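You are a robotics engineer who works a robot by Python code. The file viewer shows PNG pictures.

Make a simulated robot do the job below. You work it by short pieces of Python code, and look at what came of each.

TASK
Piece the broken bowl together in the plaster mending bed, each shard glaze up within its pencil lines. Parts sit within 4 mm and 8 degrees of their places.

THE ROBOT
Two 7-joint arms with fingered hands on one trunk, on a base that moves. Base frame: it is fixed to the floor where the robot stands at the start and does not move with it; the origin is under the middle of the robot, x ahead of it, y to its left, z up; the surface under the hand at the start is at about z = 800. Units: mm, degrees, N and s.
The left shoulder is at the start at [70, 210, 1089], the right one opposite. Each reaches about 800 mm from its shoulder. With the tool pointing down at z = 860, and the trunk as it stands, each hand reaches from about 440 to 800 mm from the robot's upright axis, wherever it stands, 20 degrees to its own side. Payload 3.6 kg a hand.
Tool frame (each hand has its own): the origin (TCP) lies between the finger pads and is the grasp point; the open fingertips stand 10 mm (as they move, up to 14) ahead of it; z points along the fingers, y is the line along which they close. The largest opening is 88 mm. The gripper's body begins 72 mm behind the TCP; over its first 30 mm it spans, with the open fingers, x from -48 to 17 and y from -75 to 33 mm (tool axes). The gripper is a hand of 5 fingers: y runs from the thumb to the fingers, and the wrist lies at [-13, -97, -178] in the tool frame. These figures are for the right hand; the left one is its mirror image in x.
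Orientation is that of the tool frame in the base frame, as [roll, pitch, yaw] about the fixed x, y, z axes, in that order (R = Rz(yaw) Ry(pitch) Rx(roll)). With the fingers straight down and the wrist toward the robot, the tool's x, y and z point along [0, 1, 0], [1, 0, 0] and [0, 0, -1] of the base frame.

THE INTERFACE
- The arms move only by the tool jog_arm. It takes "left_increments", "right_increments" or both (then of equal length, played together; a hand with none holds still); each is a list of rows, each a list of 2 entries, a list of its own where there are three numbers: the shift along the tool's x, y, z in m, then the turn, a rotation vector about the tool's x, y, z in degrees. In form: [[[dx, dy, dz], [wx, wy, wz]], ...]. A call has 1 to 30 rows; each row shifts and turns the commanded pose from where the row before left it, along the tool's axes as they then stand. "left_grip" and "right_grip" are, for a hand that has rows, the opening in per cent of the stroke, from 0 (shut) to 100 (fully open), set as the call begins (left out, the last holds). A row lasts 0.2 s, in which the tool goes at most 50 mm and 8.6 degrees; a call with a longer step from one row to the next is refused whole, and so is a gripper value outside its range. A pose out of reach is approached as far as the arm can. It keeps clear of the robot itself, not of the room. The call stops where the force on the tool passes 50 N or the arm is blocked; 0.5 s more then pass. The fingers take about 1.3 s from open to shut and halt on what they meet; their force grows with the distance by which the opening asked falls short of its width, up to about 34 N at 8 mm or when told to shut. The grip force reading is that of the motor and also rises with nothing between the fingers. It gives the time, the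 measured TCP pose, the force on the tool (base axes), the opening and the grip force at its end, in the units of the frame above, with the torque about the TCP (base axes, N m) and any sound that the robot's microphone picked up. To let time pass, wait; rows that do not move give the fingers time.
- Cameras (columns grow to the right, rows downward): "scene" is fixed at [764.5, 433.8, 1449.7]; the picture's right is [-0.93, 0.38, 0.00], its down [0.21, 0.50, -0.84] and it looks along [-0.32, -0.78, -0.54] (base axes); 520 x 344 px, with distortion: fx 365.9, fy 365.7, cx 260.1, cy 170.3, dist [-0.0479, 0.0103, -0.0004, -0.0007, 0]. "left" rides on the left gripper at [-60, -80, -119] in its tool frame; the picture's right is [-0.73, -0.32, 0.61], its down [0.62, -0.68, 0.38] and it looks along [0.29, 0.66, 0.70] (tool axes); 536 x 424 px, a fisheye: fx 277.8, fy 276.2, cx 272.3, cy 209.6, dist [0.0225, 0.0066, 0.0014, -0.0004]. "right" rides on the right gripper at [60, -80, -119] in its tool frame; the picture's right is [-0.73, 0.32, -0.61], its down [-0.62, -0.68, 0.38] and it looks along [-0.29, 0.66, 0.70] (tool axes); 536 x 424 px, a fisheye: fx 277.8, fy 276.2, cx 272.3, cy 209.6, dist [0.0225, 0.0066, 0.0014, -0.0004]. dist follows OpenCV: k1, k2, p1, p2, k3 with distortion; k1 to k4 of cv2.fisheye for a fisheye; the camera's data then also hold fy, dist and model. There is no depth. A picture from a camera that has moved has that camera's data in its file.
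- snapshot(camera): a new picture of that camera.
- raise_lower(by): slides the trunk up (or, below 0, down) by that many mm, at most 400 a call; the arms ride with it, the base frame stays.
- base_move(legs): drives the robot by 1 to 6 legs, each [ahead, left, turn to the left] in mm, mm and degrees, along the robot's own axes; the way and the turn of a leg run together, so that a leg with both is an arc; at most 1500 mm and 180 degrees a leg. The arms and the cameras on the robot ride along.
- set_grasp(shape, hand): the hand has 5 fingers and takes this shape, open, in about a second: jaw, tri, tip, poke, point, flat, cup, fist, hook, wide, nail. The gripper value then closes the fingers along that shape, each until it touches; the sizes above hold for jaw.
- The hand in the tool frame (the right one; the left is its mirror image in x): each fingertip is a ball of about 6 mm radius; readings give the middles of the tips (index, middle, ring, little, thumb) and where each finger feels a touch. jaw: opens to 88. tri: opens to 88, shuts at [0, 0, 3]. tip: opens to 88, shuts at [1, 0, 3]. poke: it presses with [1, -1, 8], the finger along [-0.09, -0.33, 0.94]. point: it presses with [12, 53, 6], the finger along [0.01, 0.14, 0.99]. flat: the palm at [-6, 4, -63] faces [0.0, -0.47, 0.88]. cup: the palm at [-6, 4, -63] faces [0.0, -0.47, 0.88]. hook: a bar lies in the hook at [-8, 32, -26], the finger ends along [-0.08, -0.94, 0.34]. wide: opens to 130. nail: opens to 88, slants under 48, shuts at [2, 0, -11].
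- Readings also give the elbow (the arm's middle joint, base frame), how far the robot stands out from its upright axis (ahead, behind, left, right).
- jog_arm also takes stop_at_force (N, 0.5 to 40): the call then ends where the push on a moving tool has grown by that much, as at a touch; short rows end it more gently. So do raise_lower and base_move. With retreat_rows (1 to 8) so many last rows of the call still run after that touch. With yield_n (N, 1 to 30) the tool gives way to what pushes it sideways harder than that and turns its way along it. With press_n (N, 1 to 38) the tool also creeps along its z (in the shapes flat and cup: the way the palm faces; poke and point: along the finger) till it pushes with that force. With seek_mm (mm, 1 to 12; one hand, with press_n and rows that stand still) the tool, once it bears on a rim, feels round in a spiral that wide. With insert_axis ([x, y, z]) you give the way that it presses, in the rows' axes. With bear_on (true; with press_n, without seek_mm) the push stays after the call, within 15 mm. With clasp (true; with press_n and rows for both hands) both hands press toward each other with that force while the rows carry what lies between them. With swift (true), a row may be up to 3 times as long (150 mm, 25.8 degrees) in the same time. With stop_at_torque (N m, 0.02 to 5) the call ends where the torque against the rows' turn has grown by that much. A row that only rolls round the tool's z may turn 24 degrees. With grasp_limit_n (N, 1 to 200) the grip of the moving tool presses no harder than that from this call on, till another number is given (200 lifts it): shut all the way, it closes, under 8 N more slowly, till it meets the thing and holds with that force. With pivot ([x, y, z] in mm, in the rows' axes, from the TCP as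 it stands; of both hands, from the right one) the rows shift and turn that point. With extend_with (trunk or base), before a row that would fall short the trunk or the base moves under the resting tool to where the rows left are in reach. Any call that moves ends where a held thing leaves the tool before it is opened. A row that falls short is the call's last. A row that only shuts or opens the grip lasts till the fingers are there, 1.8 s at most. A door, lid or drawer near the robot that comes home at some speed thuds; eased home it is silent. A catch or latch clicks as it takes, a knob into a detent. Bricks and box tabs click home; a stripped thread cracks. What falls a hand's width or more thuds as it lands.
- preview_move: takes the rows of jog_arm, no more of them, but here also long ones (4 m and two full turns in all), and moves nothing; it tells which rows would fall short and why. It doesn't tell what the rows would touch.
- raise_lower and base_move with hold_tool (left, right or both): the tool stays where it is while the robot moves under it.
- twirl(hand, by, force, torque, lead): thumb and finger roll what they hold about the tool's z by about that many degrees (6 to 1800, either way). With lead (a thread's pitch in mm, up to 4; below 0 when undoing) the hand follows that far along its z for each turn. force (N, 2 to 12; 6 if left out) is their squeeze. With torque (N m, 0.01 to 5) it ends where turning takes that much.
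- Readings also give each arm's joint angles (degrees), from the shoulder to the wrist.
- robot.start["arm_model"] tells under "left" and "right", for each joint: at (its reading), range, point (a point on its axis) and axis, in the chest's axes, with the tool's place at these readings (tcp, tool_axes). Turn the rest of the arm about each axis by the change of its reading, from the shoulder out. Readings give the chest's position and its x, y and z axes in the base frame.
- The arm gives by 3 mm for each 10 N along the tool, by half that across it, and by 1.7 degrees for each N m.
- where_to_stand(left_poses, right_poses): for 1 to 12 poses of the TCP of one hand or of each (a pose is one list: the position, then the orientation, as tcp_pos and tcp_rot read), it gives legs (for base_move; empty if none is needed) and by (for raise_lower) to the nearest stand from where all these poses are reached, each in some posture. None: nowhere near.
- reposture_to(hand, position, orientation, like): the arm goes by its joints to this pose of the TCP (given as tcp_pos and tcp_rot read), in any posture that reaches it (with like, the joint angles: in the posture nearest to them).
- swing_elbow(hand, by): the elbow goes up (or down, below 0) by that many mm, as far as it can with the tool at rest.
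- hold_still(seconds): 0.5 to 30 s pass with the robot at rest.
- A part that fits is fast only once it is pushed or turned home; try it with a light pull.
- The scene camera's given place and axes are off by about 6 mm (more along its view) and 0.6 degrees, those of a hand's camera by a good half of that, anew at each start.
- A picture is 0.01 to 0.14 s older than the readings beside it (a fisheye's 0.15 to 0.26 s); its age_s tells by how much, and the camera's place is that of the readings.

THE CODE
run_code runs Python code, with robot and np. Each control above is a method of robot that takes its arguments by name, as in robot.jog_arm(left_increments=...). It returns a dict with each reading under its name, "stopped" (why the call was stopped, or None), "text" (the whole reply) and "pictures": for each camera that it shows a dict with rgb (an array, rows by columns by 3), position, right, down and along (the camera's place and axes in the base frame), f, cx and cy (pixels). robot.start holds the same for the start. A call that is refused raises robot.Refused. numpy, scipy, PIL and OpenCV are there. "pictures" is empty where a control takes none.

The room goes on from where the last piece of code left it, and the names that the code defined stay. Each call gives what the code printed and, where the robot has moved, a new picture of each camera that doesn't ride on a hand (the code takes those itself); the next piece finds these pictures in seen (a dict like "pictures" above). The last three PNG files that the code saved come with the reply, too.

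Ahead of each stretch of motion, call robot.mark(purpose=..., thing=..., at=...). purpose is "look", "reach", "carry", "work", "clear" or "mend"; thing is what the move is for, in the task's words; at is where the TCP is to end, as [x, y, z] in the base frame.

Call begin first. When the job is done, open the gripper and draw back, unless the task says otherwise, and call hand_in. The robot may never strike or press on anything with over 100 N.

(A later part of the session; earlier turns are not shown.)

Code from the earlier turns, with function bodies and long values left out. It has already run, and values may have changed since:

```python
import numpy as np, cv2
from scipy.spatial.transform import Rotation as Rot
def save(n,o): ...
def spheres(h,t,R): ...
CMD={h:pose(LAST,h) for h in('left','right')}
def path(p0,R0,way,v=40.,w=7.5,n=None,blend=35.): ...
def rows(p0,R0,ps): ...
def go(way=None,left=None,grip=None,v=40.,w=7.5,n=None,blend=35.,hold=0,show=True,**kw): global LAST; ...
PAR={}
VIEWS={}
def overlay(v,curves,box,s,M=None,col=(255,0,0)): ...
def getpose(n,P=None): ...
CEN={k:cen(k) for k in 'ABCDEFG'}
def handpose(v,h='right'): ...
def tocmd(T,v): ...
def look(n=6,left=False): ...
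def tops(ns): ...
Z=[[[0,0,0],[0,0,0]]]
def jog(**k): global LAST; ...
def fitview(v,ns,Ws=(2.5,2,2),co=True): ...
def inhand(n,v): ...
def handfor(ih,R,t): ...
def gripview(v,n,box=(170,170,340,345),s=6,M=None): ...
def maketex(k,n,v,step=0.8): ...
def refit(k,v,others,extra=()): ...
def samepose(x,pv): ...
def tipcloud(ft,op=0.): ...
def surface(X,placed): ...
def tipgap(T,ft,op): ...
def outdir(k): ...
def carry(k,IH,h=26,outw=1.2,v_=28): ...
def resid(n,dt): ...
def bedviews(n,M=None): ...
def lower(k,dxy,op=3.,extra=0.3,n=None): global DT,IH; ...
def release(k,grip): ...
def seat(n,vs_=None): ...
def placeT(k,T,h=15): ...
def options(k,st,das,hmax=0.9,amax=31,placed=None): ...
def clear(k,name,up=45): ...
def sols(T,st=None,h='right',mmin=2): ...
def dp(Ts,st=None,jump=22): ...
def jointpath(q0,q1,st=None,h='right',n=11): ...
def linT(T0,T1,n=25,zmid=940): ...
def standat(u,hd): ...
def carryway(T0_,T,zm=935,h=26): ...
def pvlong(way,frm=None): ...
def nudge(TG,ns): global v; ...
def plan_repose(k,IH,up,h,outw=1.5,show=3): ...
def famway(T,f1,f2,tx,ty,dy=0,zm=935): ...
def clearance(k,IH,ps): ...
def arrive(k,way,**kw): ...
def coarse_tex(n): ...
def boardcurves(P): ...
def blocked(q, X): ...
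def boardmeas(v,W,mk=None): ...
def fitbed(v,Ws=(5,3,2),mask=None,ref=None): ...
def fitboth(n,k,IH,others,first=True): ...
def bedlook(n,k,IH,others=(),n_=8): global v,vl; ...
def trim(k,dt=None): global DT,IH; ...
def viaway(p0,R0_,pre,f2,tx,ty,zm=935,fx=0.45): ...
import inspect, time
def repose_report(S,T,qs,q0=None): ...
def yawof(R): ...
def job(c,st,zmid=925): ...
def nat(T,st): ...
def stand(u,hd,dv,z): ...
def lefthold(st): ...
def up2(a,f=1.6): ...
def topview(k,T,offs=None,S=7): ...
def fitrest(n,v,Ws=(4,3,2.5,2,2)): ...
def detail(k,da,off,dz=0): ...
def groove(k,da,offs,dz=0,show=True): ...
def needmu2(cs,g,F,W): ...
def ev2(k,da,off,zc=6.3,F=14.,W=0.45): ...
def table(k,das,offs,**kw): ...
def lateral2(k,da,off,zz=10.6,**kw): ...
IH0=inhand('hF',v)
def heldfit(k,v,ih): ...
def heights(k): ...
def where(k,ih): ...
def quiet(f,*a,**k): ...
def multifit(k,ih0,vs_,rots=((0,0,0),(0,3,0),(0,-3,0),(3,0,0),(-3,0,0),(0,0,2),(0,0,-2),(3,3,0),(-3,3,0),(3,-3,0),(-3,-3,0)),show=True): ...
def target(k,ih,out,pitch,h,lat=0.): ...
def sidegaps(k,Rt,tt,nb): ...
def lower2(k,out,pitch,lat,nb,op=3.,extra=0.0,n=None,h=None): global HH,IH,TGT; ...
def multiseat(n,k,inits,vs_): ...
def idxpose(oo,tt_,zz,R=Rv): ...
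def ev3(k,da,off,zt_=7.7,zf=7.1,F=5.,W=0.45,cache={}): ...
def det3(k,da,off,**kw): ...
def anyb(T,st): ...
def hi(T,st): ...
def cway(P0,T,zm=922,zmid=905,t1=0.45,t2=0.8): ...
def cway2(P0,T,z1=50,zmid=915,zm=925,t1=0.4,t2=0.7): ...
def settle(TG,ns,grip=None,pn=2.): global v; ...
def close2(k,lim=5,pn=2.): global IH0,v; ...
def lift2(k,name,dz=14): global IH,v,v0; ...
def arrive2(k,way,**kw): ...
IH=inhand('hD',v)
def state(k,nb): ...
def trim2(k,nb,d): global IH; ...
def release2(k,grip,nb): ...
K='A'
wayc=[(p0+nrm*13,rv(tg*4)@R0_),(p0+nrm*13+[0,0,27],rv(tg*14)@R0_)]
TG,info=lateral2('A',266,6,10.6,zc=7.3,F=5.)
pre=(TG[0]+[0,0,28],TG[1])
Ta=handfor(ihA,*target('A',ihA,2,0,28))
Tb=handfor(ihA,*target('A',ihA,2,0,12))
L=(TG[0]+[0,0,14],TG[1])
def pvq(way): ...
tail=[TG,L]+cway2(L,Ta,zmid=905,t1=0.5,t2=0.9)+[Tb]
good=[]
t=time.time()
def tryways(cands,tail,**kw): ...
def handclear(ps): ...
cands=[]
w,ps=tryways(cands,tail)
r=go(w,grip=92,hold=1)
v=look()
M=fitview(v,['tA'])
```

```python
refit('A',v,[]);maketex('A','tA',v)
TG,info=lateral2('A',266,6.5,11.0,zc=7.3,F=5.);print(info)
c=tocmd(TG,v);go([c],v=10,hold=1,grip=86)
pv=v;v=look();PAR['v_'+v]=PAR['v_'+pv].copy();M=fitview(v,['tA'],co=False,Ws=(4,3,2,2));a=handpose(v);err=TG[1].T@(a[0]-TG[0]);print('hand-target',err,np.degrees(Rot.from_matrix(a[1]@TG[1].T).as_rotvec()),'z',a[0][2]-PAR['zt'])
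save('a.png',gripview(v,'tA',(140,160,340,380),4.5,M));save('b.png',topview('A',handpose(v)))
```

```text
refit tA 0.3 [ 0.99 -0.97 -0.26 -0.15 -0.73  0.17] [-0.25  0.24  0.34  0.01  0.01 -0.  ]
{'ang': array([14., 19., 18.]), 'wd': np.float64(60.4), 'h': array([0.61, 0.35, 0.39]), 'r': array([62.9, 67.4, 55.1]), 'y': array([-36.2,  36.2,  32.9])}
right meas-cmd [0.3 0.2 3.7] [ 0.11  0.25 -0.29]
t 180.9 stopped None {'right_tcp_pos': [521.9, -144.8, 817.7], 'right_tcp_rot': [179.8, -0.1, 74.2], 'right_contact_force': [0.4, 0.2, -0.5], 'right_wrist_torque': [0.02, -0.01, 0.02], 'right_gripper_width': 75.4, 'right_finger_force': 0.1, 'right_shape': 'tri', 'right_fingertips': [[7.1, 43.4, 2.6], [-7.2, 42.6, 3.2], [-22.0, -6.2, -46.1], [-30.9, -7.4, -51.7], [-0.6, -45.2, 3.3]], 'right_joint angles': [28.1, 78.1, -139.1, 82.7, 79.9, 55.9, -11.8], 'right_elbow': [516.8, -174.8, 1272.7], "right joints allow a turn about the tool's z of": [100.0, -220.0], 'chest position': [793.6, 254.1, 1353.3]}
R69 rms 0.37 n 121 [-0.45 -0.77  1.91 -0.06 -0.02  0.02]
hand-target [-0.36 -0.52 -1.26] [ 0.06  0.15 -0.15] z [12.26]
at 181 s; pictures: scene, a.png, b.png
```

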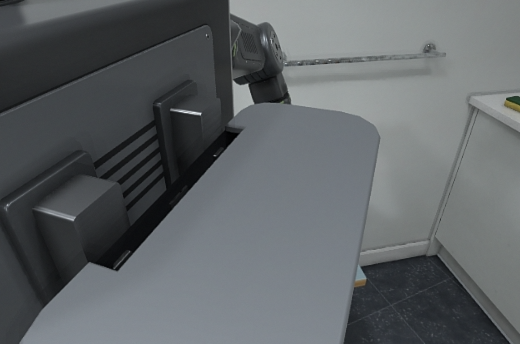

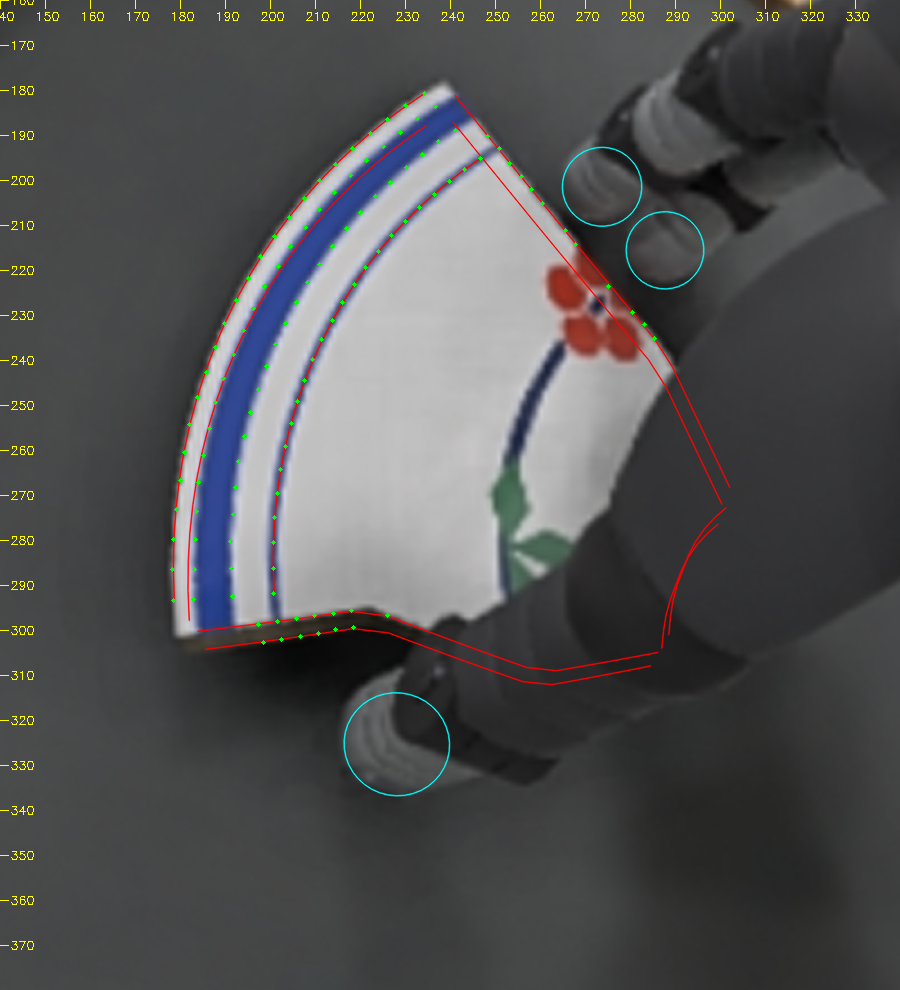

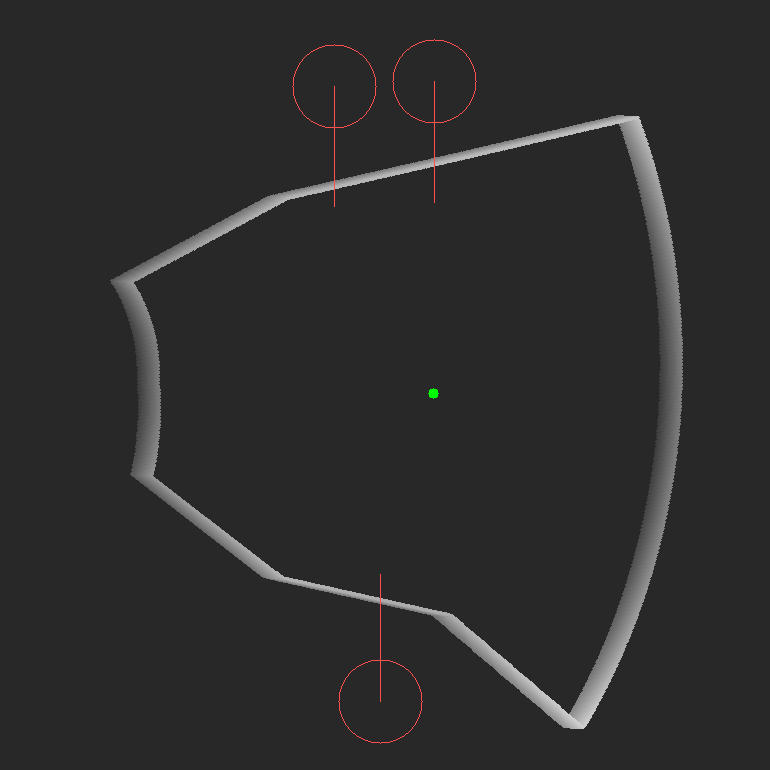

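```python
TG,info=lateral2('A',266,6.,10.4,zc=7.3,F=5.)
err=settle(TG,['tA'])
if np.abs(err[:2]).max()<2 and close2('A'):lift2('A','wall shard with the red flower')
```

```text
t 182.4 stopped None {'right_tcp_pos': [522.8, -142.4, 816.9], 'right_tcp_rot': [179.6, 0.1, 74.4], 'right_contact_force': [-0.9, 0.4, 2.6], 'right_mean force': [-0.84, -0.12, 4.14], 'right_wrist_torque': [-0.01, -0.12, -0.02], 'right_gripper_width': 75.5, 'right_finger_force': 0.0, 'right_shape': 'tri', 'right_fingertips': [[7.1, 43.4, 2.6], [-6.8, 43.5, 3.7], [-22.0, -6.2, -46.1], [-30.9, -7.4, -51.7], [-0.6, -45.2, 3.3]], 'right_touch': [None, [-9.2, 45.4, 9.7], None, None, None], 'right_joint angles': [27.7, 77.9, -138.9, 82.6, 80.3, 56.4, -12.0], 'right_elbow': [514.4, -174.0, 1266.6], "right joints allow a turn about the tool's z of": [100.0, -220.0], 'chest position': [793.6, 254.6, 1353.3]}
R70 rms 0.33 n 119 [-0.2  -0.92  0.81 -0.05  0.02  0.02]
hand-target [0.   0.14 0.4 ] z [10.] tip heights [7.69 6.64 6.37]
t 183.9 stopped None {'right_tcp_pos': [523.3, -142.5, 816.7], 'right_tcp_rot': [179.6, 0.1, 74.5], 'right_contact_force': [1.0, -0.3, 2.6], 'right_mean force': [0.87, -0.11, 2.24], 'right_wrist_torque': [-0.07, -0.08, 0.02], 'right_gripper_width': 61.8, 'right_finger_force': 4.6, 'right_shape': 'tri', 'right_fingertips': [[7.4, 38.1, 3.6], [-6.5, 30.9, 3.1], [-22.0, -6.2, -46.1], [-30.9, -7.4, -51.7], [-0.2, -39.3, 2.6]], 'right_touch': [None, [-9.1, 29.9, 7.8], None, None, [0.6, -33.5, 3.5]], 'right_joint angles': [27.6, 77.8, -138.9, 82.4, 80.2, 56.4, -11.9], 'right_elbow': [514.4, -174.0, 1266.6], "right joints allow a turn about the tool's z of": [100.0, -220.0], 'chest position': [794.1, 254.4, 1353.4]}
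hA rms 0.25 edges 102 texels [567] [ 0.32  0.24 -0.17  1.28  1.07 -0.61] sd [0.04 0.04 0.04 0.15 0.08 0.01]
moved [ 0.54  0.43 -0.4   1.47  1.03 -0.43]
0 no touch
1 touch [-9.1, 29.9, 7.8] nearest [-8.8 28.   7. ] h 0.0 edge z 2.2 7.0 tip [-6.5, 30.9, 3.1]
4 touch [0.6, -33.5, 3.5] nearest [  1.  -32.    3.8] h 0.35 edge z 0.6 5.5 tip [-0.2, -39.3, 2.6]
at 184 s; pictures: scene, a.png
```

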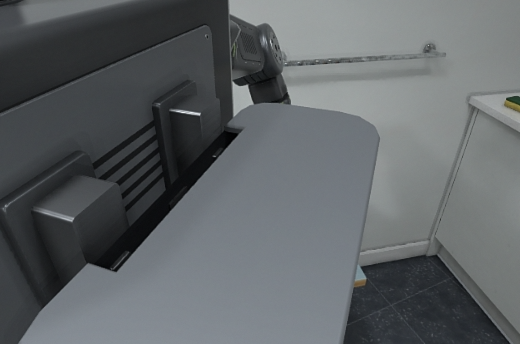

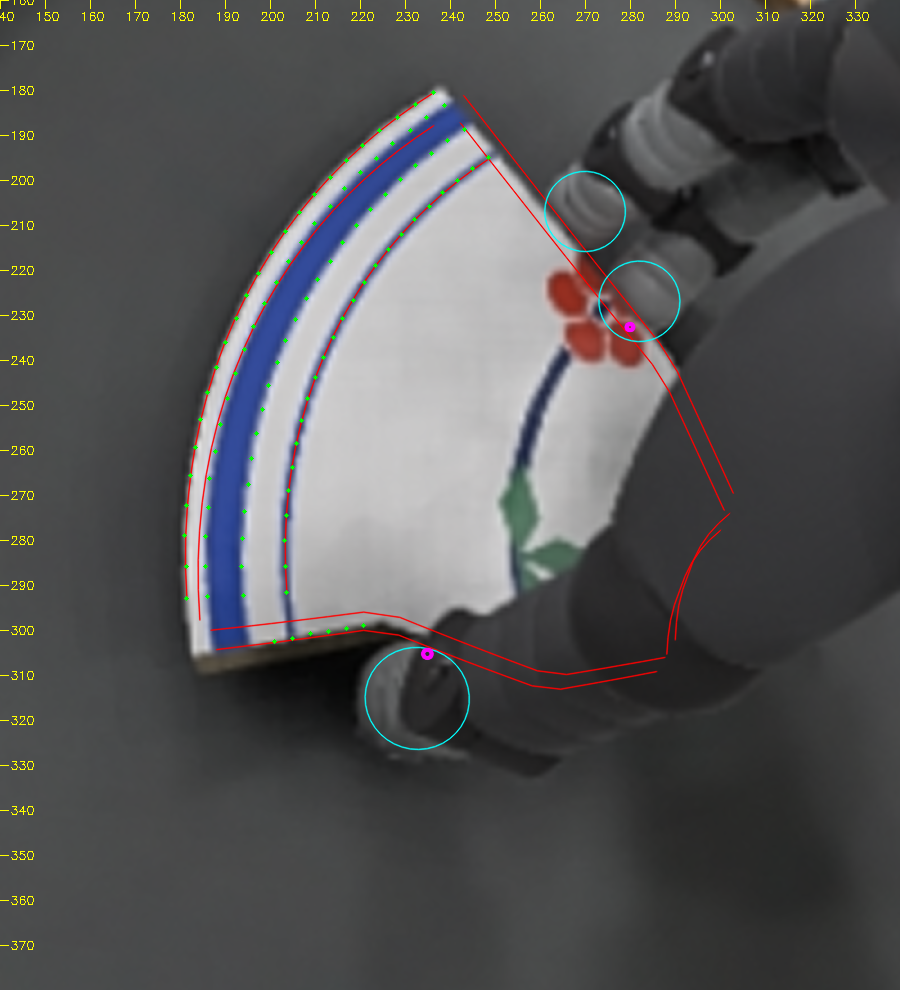

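```python
jog(right_increments=Z*3,right_grip=0,grasp_limit_n=5)
pv=v;v=look();PAR['v_'+v]=PAR['v_'+pv].copy()
M=multifit('A',IH0,[v],rots=((0,0,0),(0,0,3),(0,0,-3),(0,0,5),(0,0,-5)));IH0=inhand('hA',v);where('A',IH0)
R,t=getpose('hA');R0t,t0t=getpose('tA');print('moved',(R@CEN['A']+t-R0t@CEN['A']-t0t).round(1),np.degrees(Rot.from_matrix(R@R0t.T).as_rotvec()).round(1))
save('a.png',gripview(v,'hA',(160,160,320,340),5.5,M))
```

```text
t 184.9 stopped None {'right_tcp_pos': [522.7, -142.3, 816.7], 'right_tcp_rot': [179.6, 0.1, 74.4], 'right_contact_force': [0.6, -0.1, 2.7], 'right_mean force': [0.27, 0.01, 2.74], 'right_wrist_torque': [-0.04, -0.05, -0.02], 'right_gripper_width': 59.2, 'right_finger_force': 5.1, 'right_shape': 'tri', 'right_fingertips': [[7.9, 34.9, 2.6], [-6.5, 30.9, 3.1], [-21.7, -5.6, -52.7], [-30.1, -6.4, -57.1], [-0.4, -38.5, 3.4]], 'right_touch': [[9.2, 29.7, 3.5], [-7.9, 28.1, 6.1], None, None, [1.3, -34.1, 4.1]], 'right_joint angles': [27.7, 77.8, -138.9, 82.5, 80.2, 56.3, -11.9], 'right_elbow': [514.4, -174.0, 1266.6], "right joints allow a turn about the tool's z of": [100.0, -220.0], 'chest position': [793.7, 254.5, 1353.3]}
(0, 0, 0) (113, 0.13) [ 0.2 -0.9 -0.1] [-0.8 -1.3 -0.9]
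(0, 0, 3) (104, 0.22) [0.1 0.2 0.6] [-0.1 -1.5  0.1]
(0, 0, -3) (101, 0.22) [ 0.  -1.3  0.2] [-1.3 -1.  -1.7]
(0, 0, 5) (103, 0.32) [ 0.7  0.5 -0.1] [-1.9  1.9  0.8]
(0, 0, -5) (96, 0.26) [-0.2 -1.5  0.3] [-0.2 -2.7 -1.9]
hA rms 0.13 edges 113 texels [558] [-0.01 -0.    0.02 -0.03 -0.02  0.01] sd [0.03 0.03 0.03 0.12 0.05 0.06]
0 touch [9.2, 29.7, 3.5] nearest [ 8.9 30.6  3.4] h 0.52 edge z 1.1 5.9 tip [7.9, 34.9, 2.6]
1 touch [-7.9, 28.1, 6.1] nearest [-7.6 27.4  6. ] h 0.0 edge z 1.3 6.0 tip [-6.5, 30.9, 3.1]
4 touch [1.3, -34.1, 4.1] nearest [  1.5 -33.1   4.1] h 0.3 edge z 0.8 5.6 tip [-0.4, -38.5, 3.4]
moved [-0.9  1.  -0.3] [-0.   0.7  0.5]
at 185 s; pictures: scene, a.png
```

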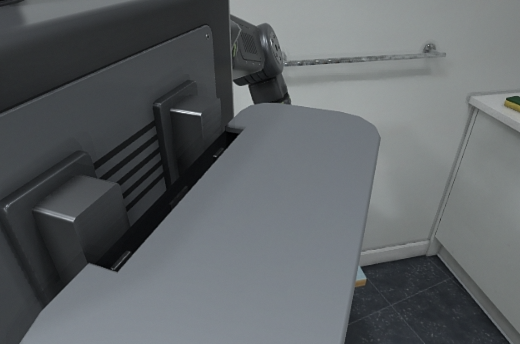

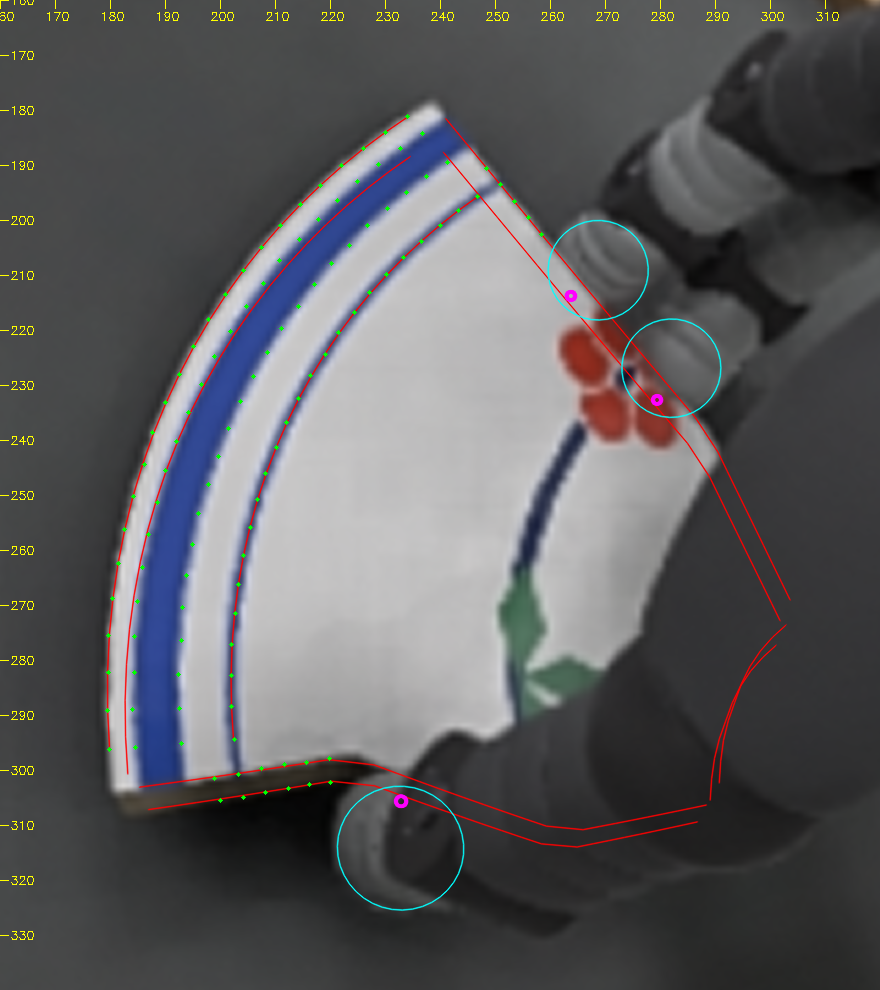

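```python
if lift2('A','wall shard with the red flower'):
    Ta=handfor(IH,*target('A',IH,2,0,28,-0.8));Tb=handfor(IH,*target('A',IH,2,0,12,-0.8));kw=dict(v=24,blend=22)
    way,ps=tryways([cway2(CMD['right'],Ta,z1=z1,zmid=zmid,zm=930,t1=t1,t2=t2) for z1,zmid,t1,t2 in((40,905,0.5,0.9),(40,905,0.6,0.95),(50,915,0.4,0.8))],[Tb],**kw)
    if way:g,cl=clearance(K,IH,ps)
```

```text
right meas-cmd [1.9 1.  3.5] [ 0.08  0.43 -0.15]
t 186.4 stopped None {'right_tcp_pos': [524.3, -143.3, 829.7], 'right_tcp_rot': [179.8, 0.0, 74.5], 'right_contact_force': [0.5, -0.4, -0.6], 'right_wrist_torque': [0.03, 0.01, 0.0], 'right_gripper_width': 57.4, 'right_finger_force': 5.1, 'right_shape': 'tri', 'right_fingertips': [[6.5, 35.1, 2.6], [-6.5, 30.9, 3.1], [-21.6, -4.2, -53.2], [-30.8, -4.8, -58.1], [-0.1, -36.7, 3.0]], 'right_touch': [[8.0, 29.3, 3.9], [-6.7, 26.5, 4.6], None, None, [1.0, -33.3, 3.3]], 'right_joint angles': [20.7, 82.0, -128.2, 85.4, 76.0, 52.7, -11.9], 'right_elbow': [500.2, -168.1, 1289.5], "right joints allow a turn about the tool's z of": [100.0, -220.0], 'chest position': [791.2, 254.2, 1354.9]}
hA rms 0.11 edges 113 texels [567] [ 0.    0.   -0.    0.03 -0.03 -0.01] sd [0.02 0.02 0.03 0.06 0.04 0.05]
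in-hand change [0.02 0.16 0.47] [ 0.84 -2.81  0.33] lowest 12.044174962673083
0 touch [8.0, 29.3, 3.9] nearest [ 7.8 30.5  3.8] h 0.65 edge z 2.1 6.9 tip [6.5, 35.1, 2.6]
1 touch [-6.7, 26.5, 4.6] nearest [-6.9 27.4  4.4] h 0.39 edge z 1.5 6.3 tip [-6.5, 30.9, 3.1]
4 touch [1.0, -33.3, 3.3] nearest [  1.1 -32.6   3.4] h 0.39 edge z 0.5 5.4 tip [-0.1, -36.7, 3.0]
clearance on the way [15. 33. 48. 55. 60. 65. 70. 74. 79. 82. 86. 90. 31. 33. 26. 14. 13.] left hand 115
at 186 s; pictures: scene, a.png
```

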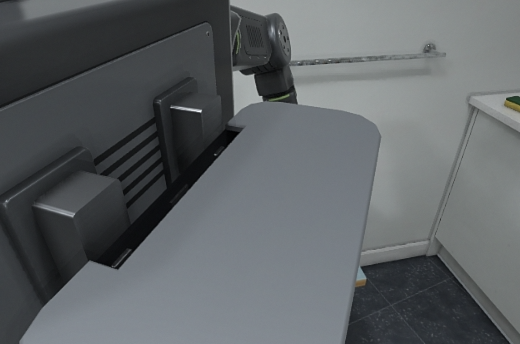

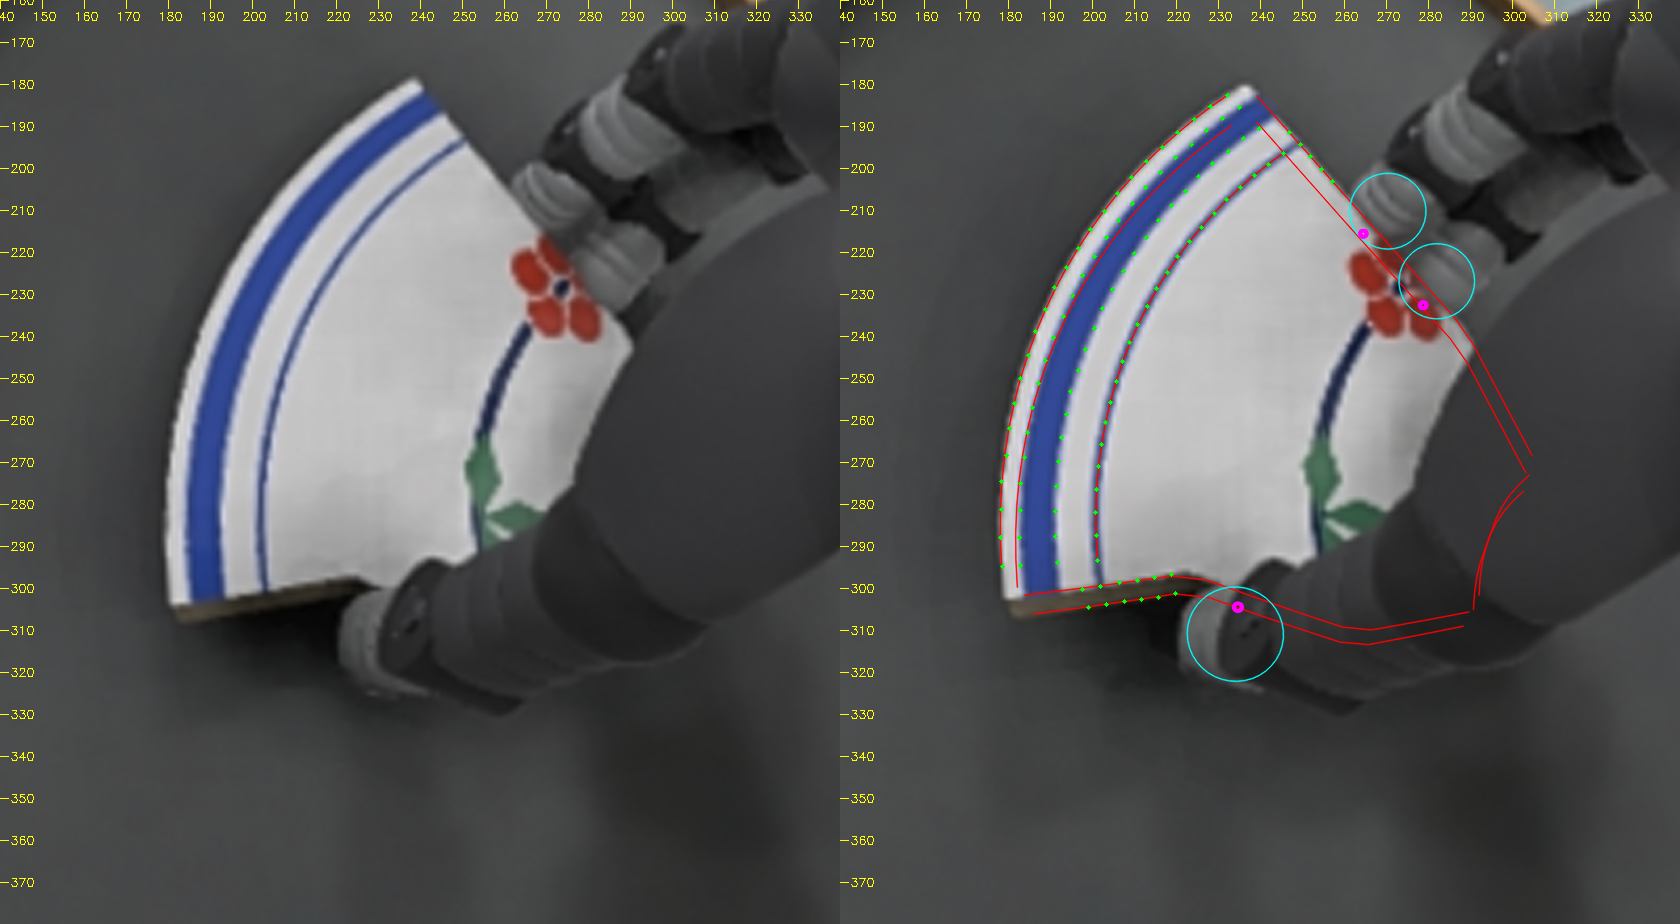

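```python
arrive2(K,way,**kw)
```

```text
right meas-cmd [ 1.9 -0.4  2.6] [0.2  0.07 0.05]
t 191.0 stopped None {'right_tcp_pos': [818.4, -230.5, 896.2], 'right_tcp_rot': [-179.6, -34.6, 143.5], 'right_contact_force': [0.5, -0.4, 0.1], 'right_wrist_torque': [0.0, 0.0, 0.01], 'right_gripper_width': 55.8, 'right_finger_force': 5.4, 'right_shape': 'tri', 'right_fingertips': [[8.1, 34.7, 3.2], [-7.2, 30.0, 3.1], [-21.6, -4.2, -53.2], [-30.8, -4.8, -58.1], [0.0, -36.7, 1.6]], 'right_touch': [[9.0, 30.1, 3.8], [-5.5, 27.1, 3.5], None, None, [1.3, -31.5, 3.1]], 'right_joint angles': [60.5, 50.4, -107.2, 58.7, -46.8, 80.9, 86.3], 'right_elbow': [692.3, -229.9, 1241.2], "right joints allow a turn about the tool's z of": [60.0, 0.0], 'chest position': [793.6, 254.7, 1352.8]}
R74 bed rms 0.11 n 6 [258, 919, 0, 185, 529] [-0.79 -0.14 -0.05 -0.33  0.04  0.02]
L74 bed rms 0.13 n 63 [1011, 919, 1117, 185, 3] [-0.89  1.3  -0.   -0.13 -0.28  0.25]
hA rms 0.23 edges 181 texels [577, 0] [ 0.   -0.03  0.02 -0.04 -0.04  0.04] sd [0.02 0.02 0.03 0.05 0.05 0.04]
hA |d| 28.7 up-slope,ccw,normal [15.3  -0.75 24.26] roll,pitch,spin [0.92 2.28 0.13]
slip [ 0.61 -0.55  0.11] [ 0.61 -2.22 -0.33]
0 touch [9.0, 30.1, 3.8] nearest [ 9.  30.   3.9] h 0.74 edge z 2.6 7.5 tip [8.1, 34.7, 3.2]
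1 touch [-5.5, 27.1, 3.5] nearest [-5.4 26.9  3.6] h 0.57 edge z 1.4 6.4 tip [-7.2, 30.0, 3.1]
4 touch [1.3, -31.5, 3.1] nearest [  1.  -32.9   3. ] h 0.39 edge z -0.1 4.9 tip [0.0, -36.7, 1.6]
at 191 s; pictures: scene, a.png, b.png, c.png
```

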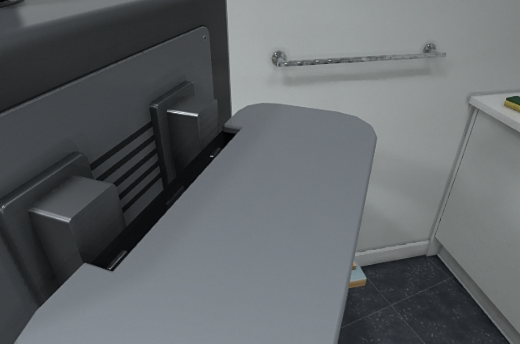

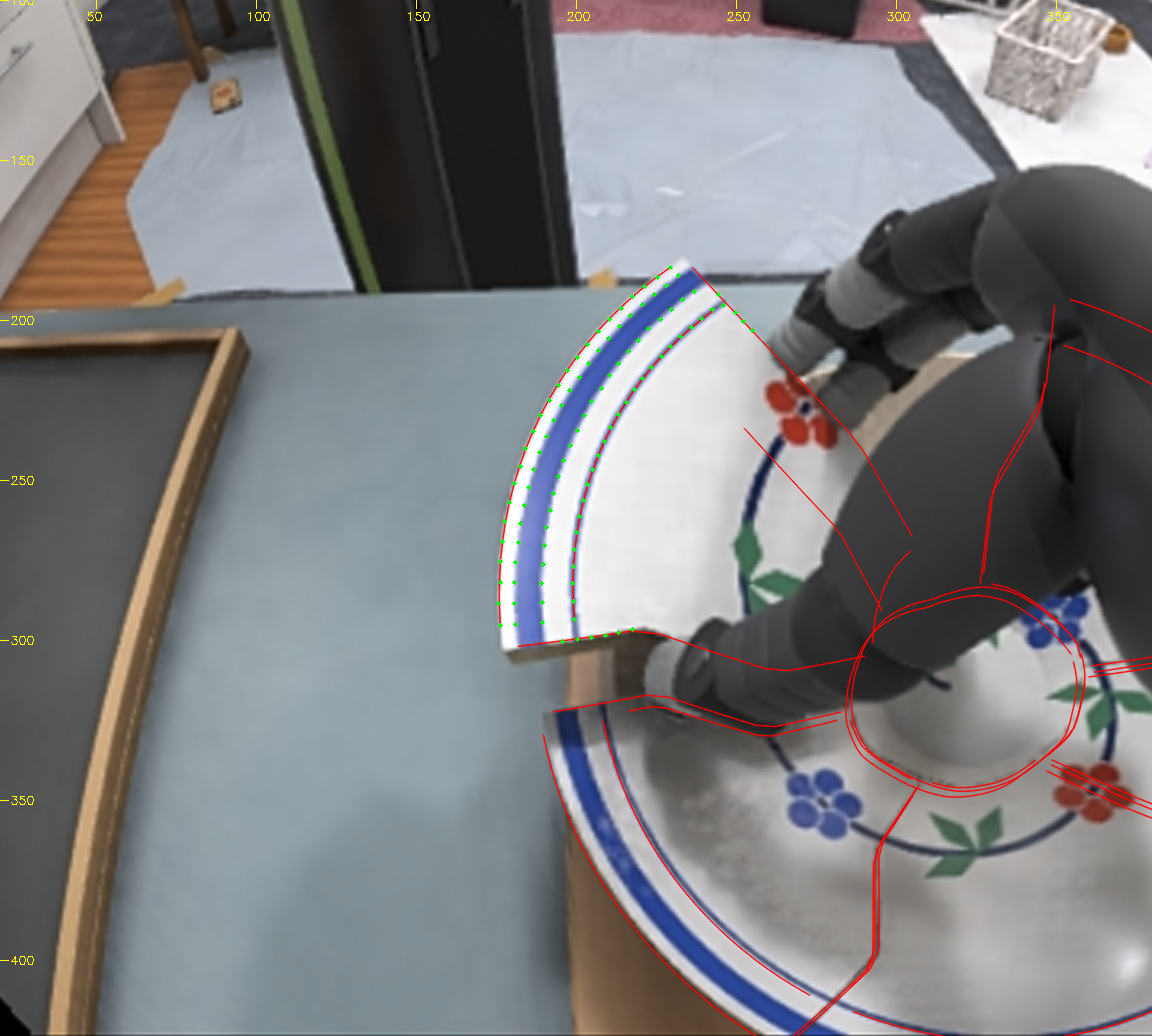

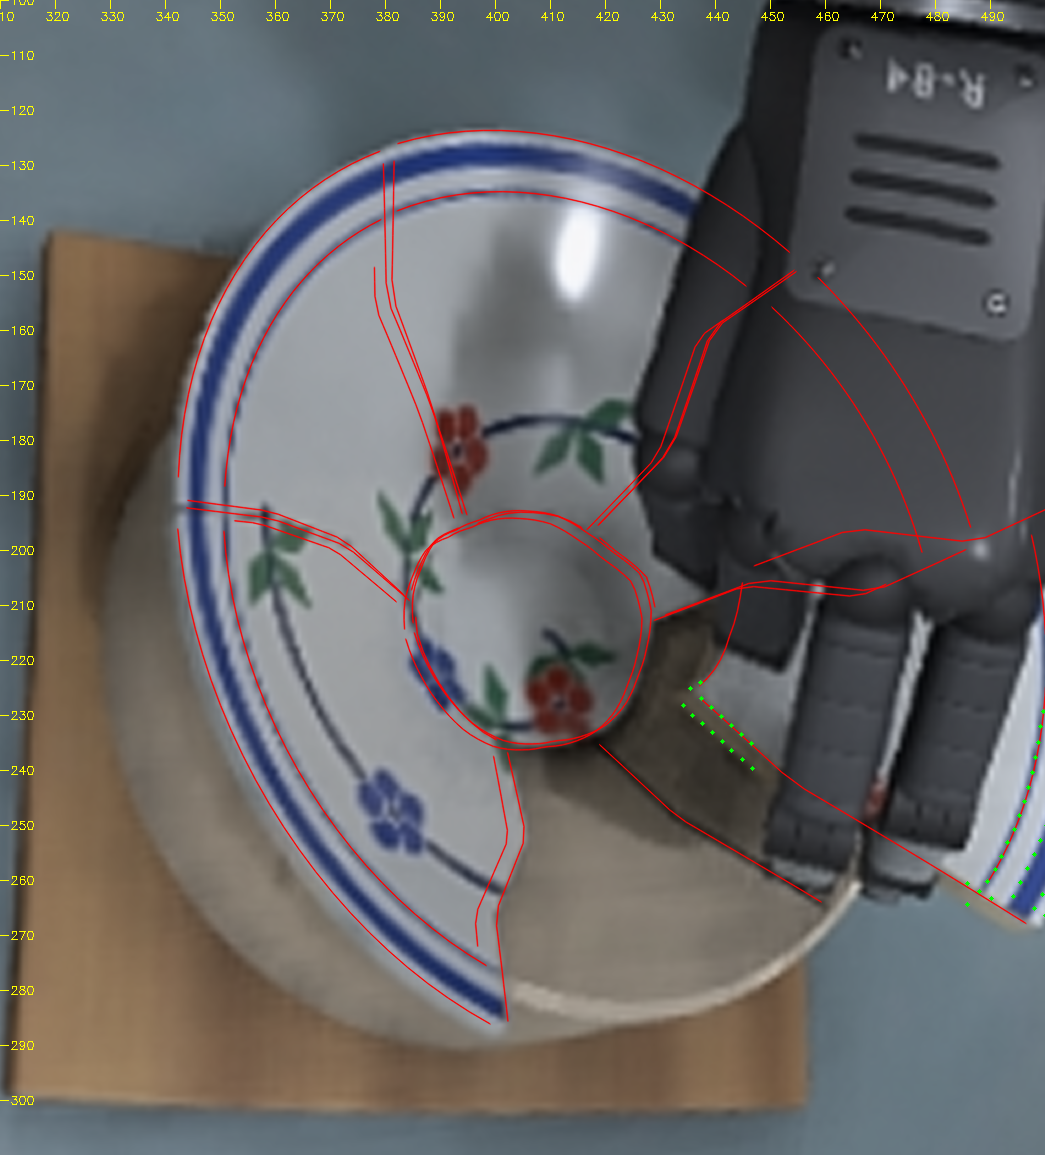

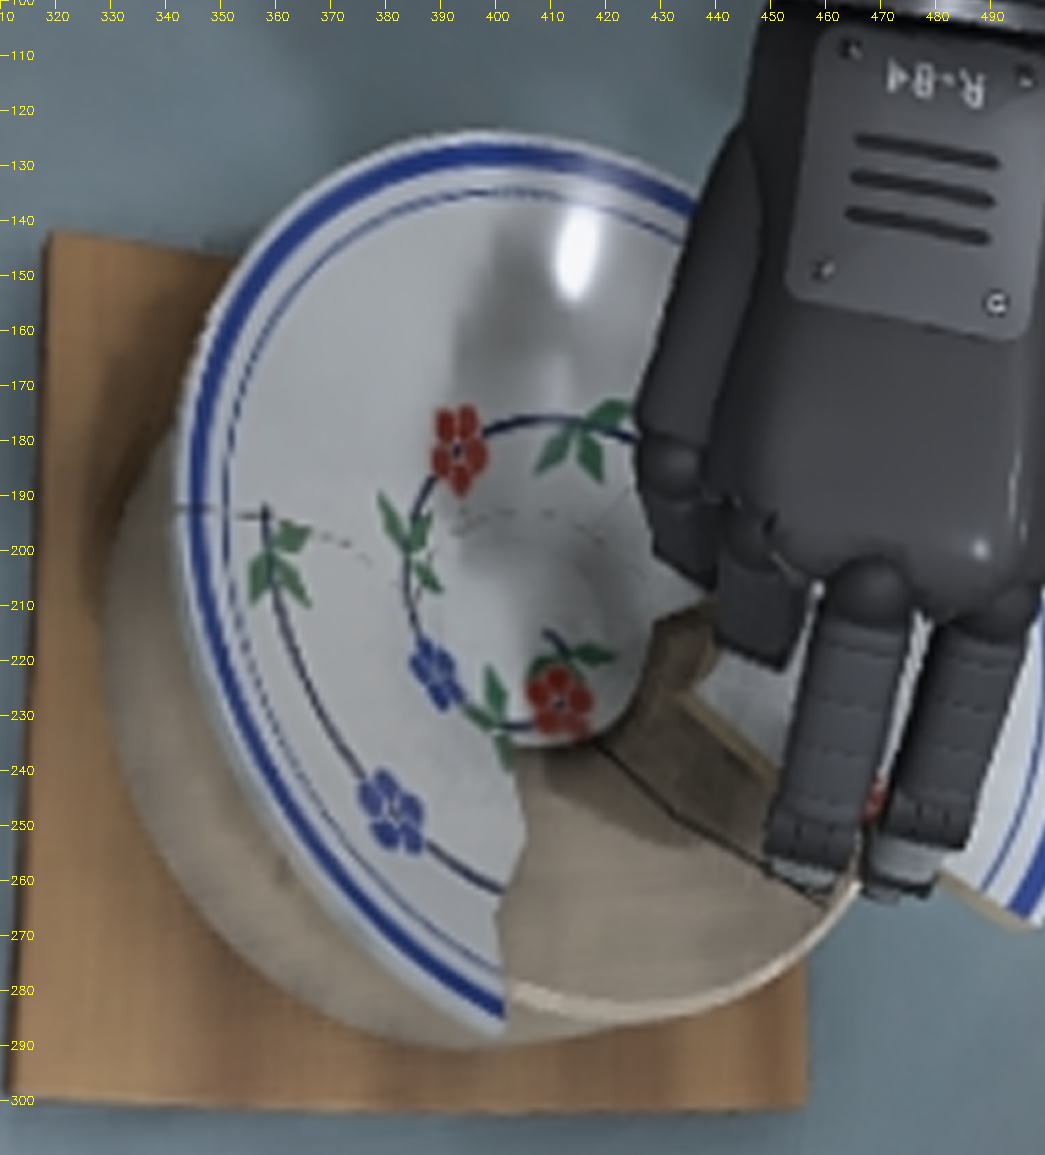

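```python
NB={'e_ccw':'bD'};IH=inhand('hA',v)
for lat in(0,-0.5,-1):print(lat,sidegaps('A',*target('A',IH,2.5,1.5,12,lat),NB))
lower2('A',2.5,1.5,-0.5,NB)
```

```text
0 {'bD': (np.float64(-0.05), np.float64(1.21))}
-0.5 {'bD': (np.float64(0.45), np.float64(1.6))}
-1 {'bD': (np.float64(0.93), np.float64(1.98))}
gaps [ -8.24  -9.07 -16.54] release height 16.5 planned side gaps {'bD': (np.float64(0.45), np.float64(1.6))}
every row is in reach
right meas-cmd [1.1 2.1 2.6] [-0.07 -0.02 -0.01]
t 192.3 stopped None {'right_tcp_pos': [815.6, -227.2, 883.7], 'right_tcp_rot': [179.8, -35.2, 143.2], 'right_contact_force': [0.2, -0.4, -1.0], 'right_mean force': [-0.03, 0.17, -0.87], 'right_wrist_torque': [0.02, -0.01, -0.03], 'right_gripper_width': 55.5, 'right_finger_force': 5.2, 'right_shape': 'tri', 'right_fingertips': [[8.1, 34.7, 3.2], [-7.2, 30.0, 3.1], [-21.6, -4.2, -53.2], [-30.8, -4.8, -58.1], [0.0, -36.7, 1.6]], 'right_touch': [[8.6, 30.0, 4.3], [-5.6, 27.4, 3.2], None, None, [1.5, -31.8, 2.9]], 'right_joint angles': [61.0, 47.7, -113.0, 54.5, -41.4, 80.1, 82.9], 'right_elbow': [702.0, -227.8, 1231.8], "right joints allow a turn about the tool's z of": [60.0, 0.0], 'chest position': [793.9, 254.6, 1352.2]}
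R75 bed rms 0.16 n 5 [328, 919, 0, 139, 544] [-0.09 -0.35 -0.07 -0.35  0.14  0.03]
L75 bed rms 0.13 n 54 [1011, 906, 1117, 185, 0] [-0.89  1.29 -0.01 -0.12 -0.26  0.27]
hA rms 0.35 edges 182 texels [576, 0] [-0.   -0.   -0.01  0.02 -0.01  0.01] sd [0.01 0.05 0.06 0.11 0.07 0.05]
off target out,ccw,up [ 1.88 -1.35  0.89] turn about out,ccw,up [ 0.27  1.02 -0.28] side gaps {'bD': (np.float64(2.09), np.float64(3.58))} inner end out [3.5 3.3] over bed 14.1 tip gaps [8.3 7.5 0.8] [-0.03, 0.17, -0.87] [[8.6, 30.0, 4.3], [-5.6, 27.4, 3.2], None, None, [1.5, -31.8, 2.9]]
at 192 s; pictures: scene, a.png, b.png, c.png
```

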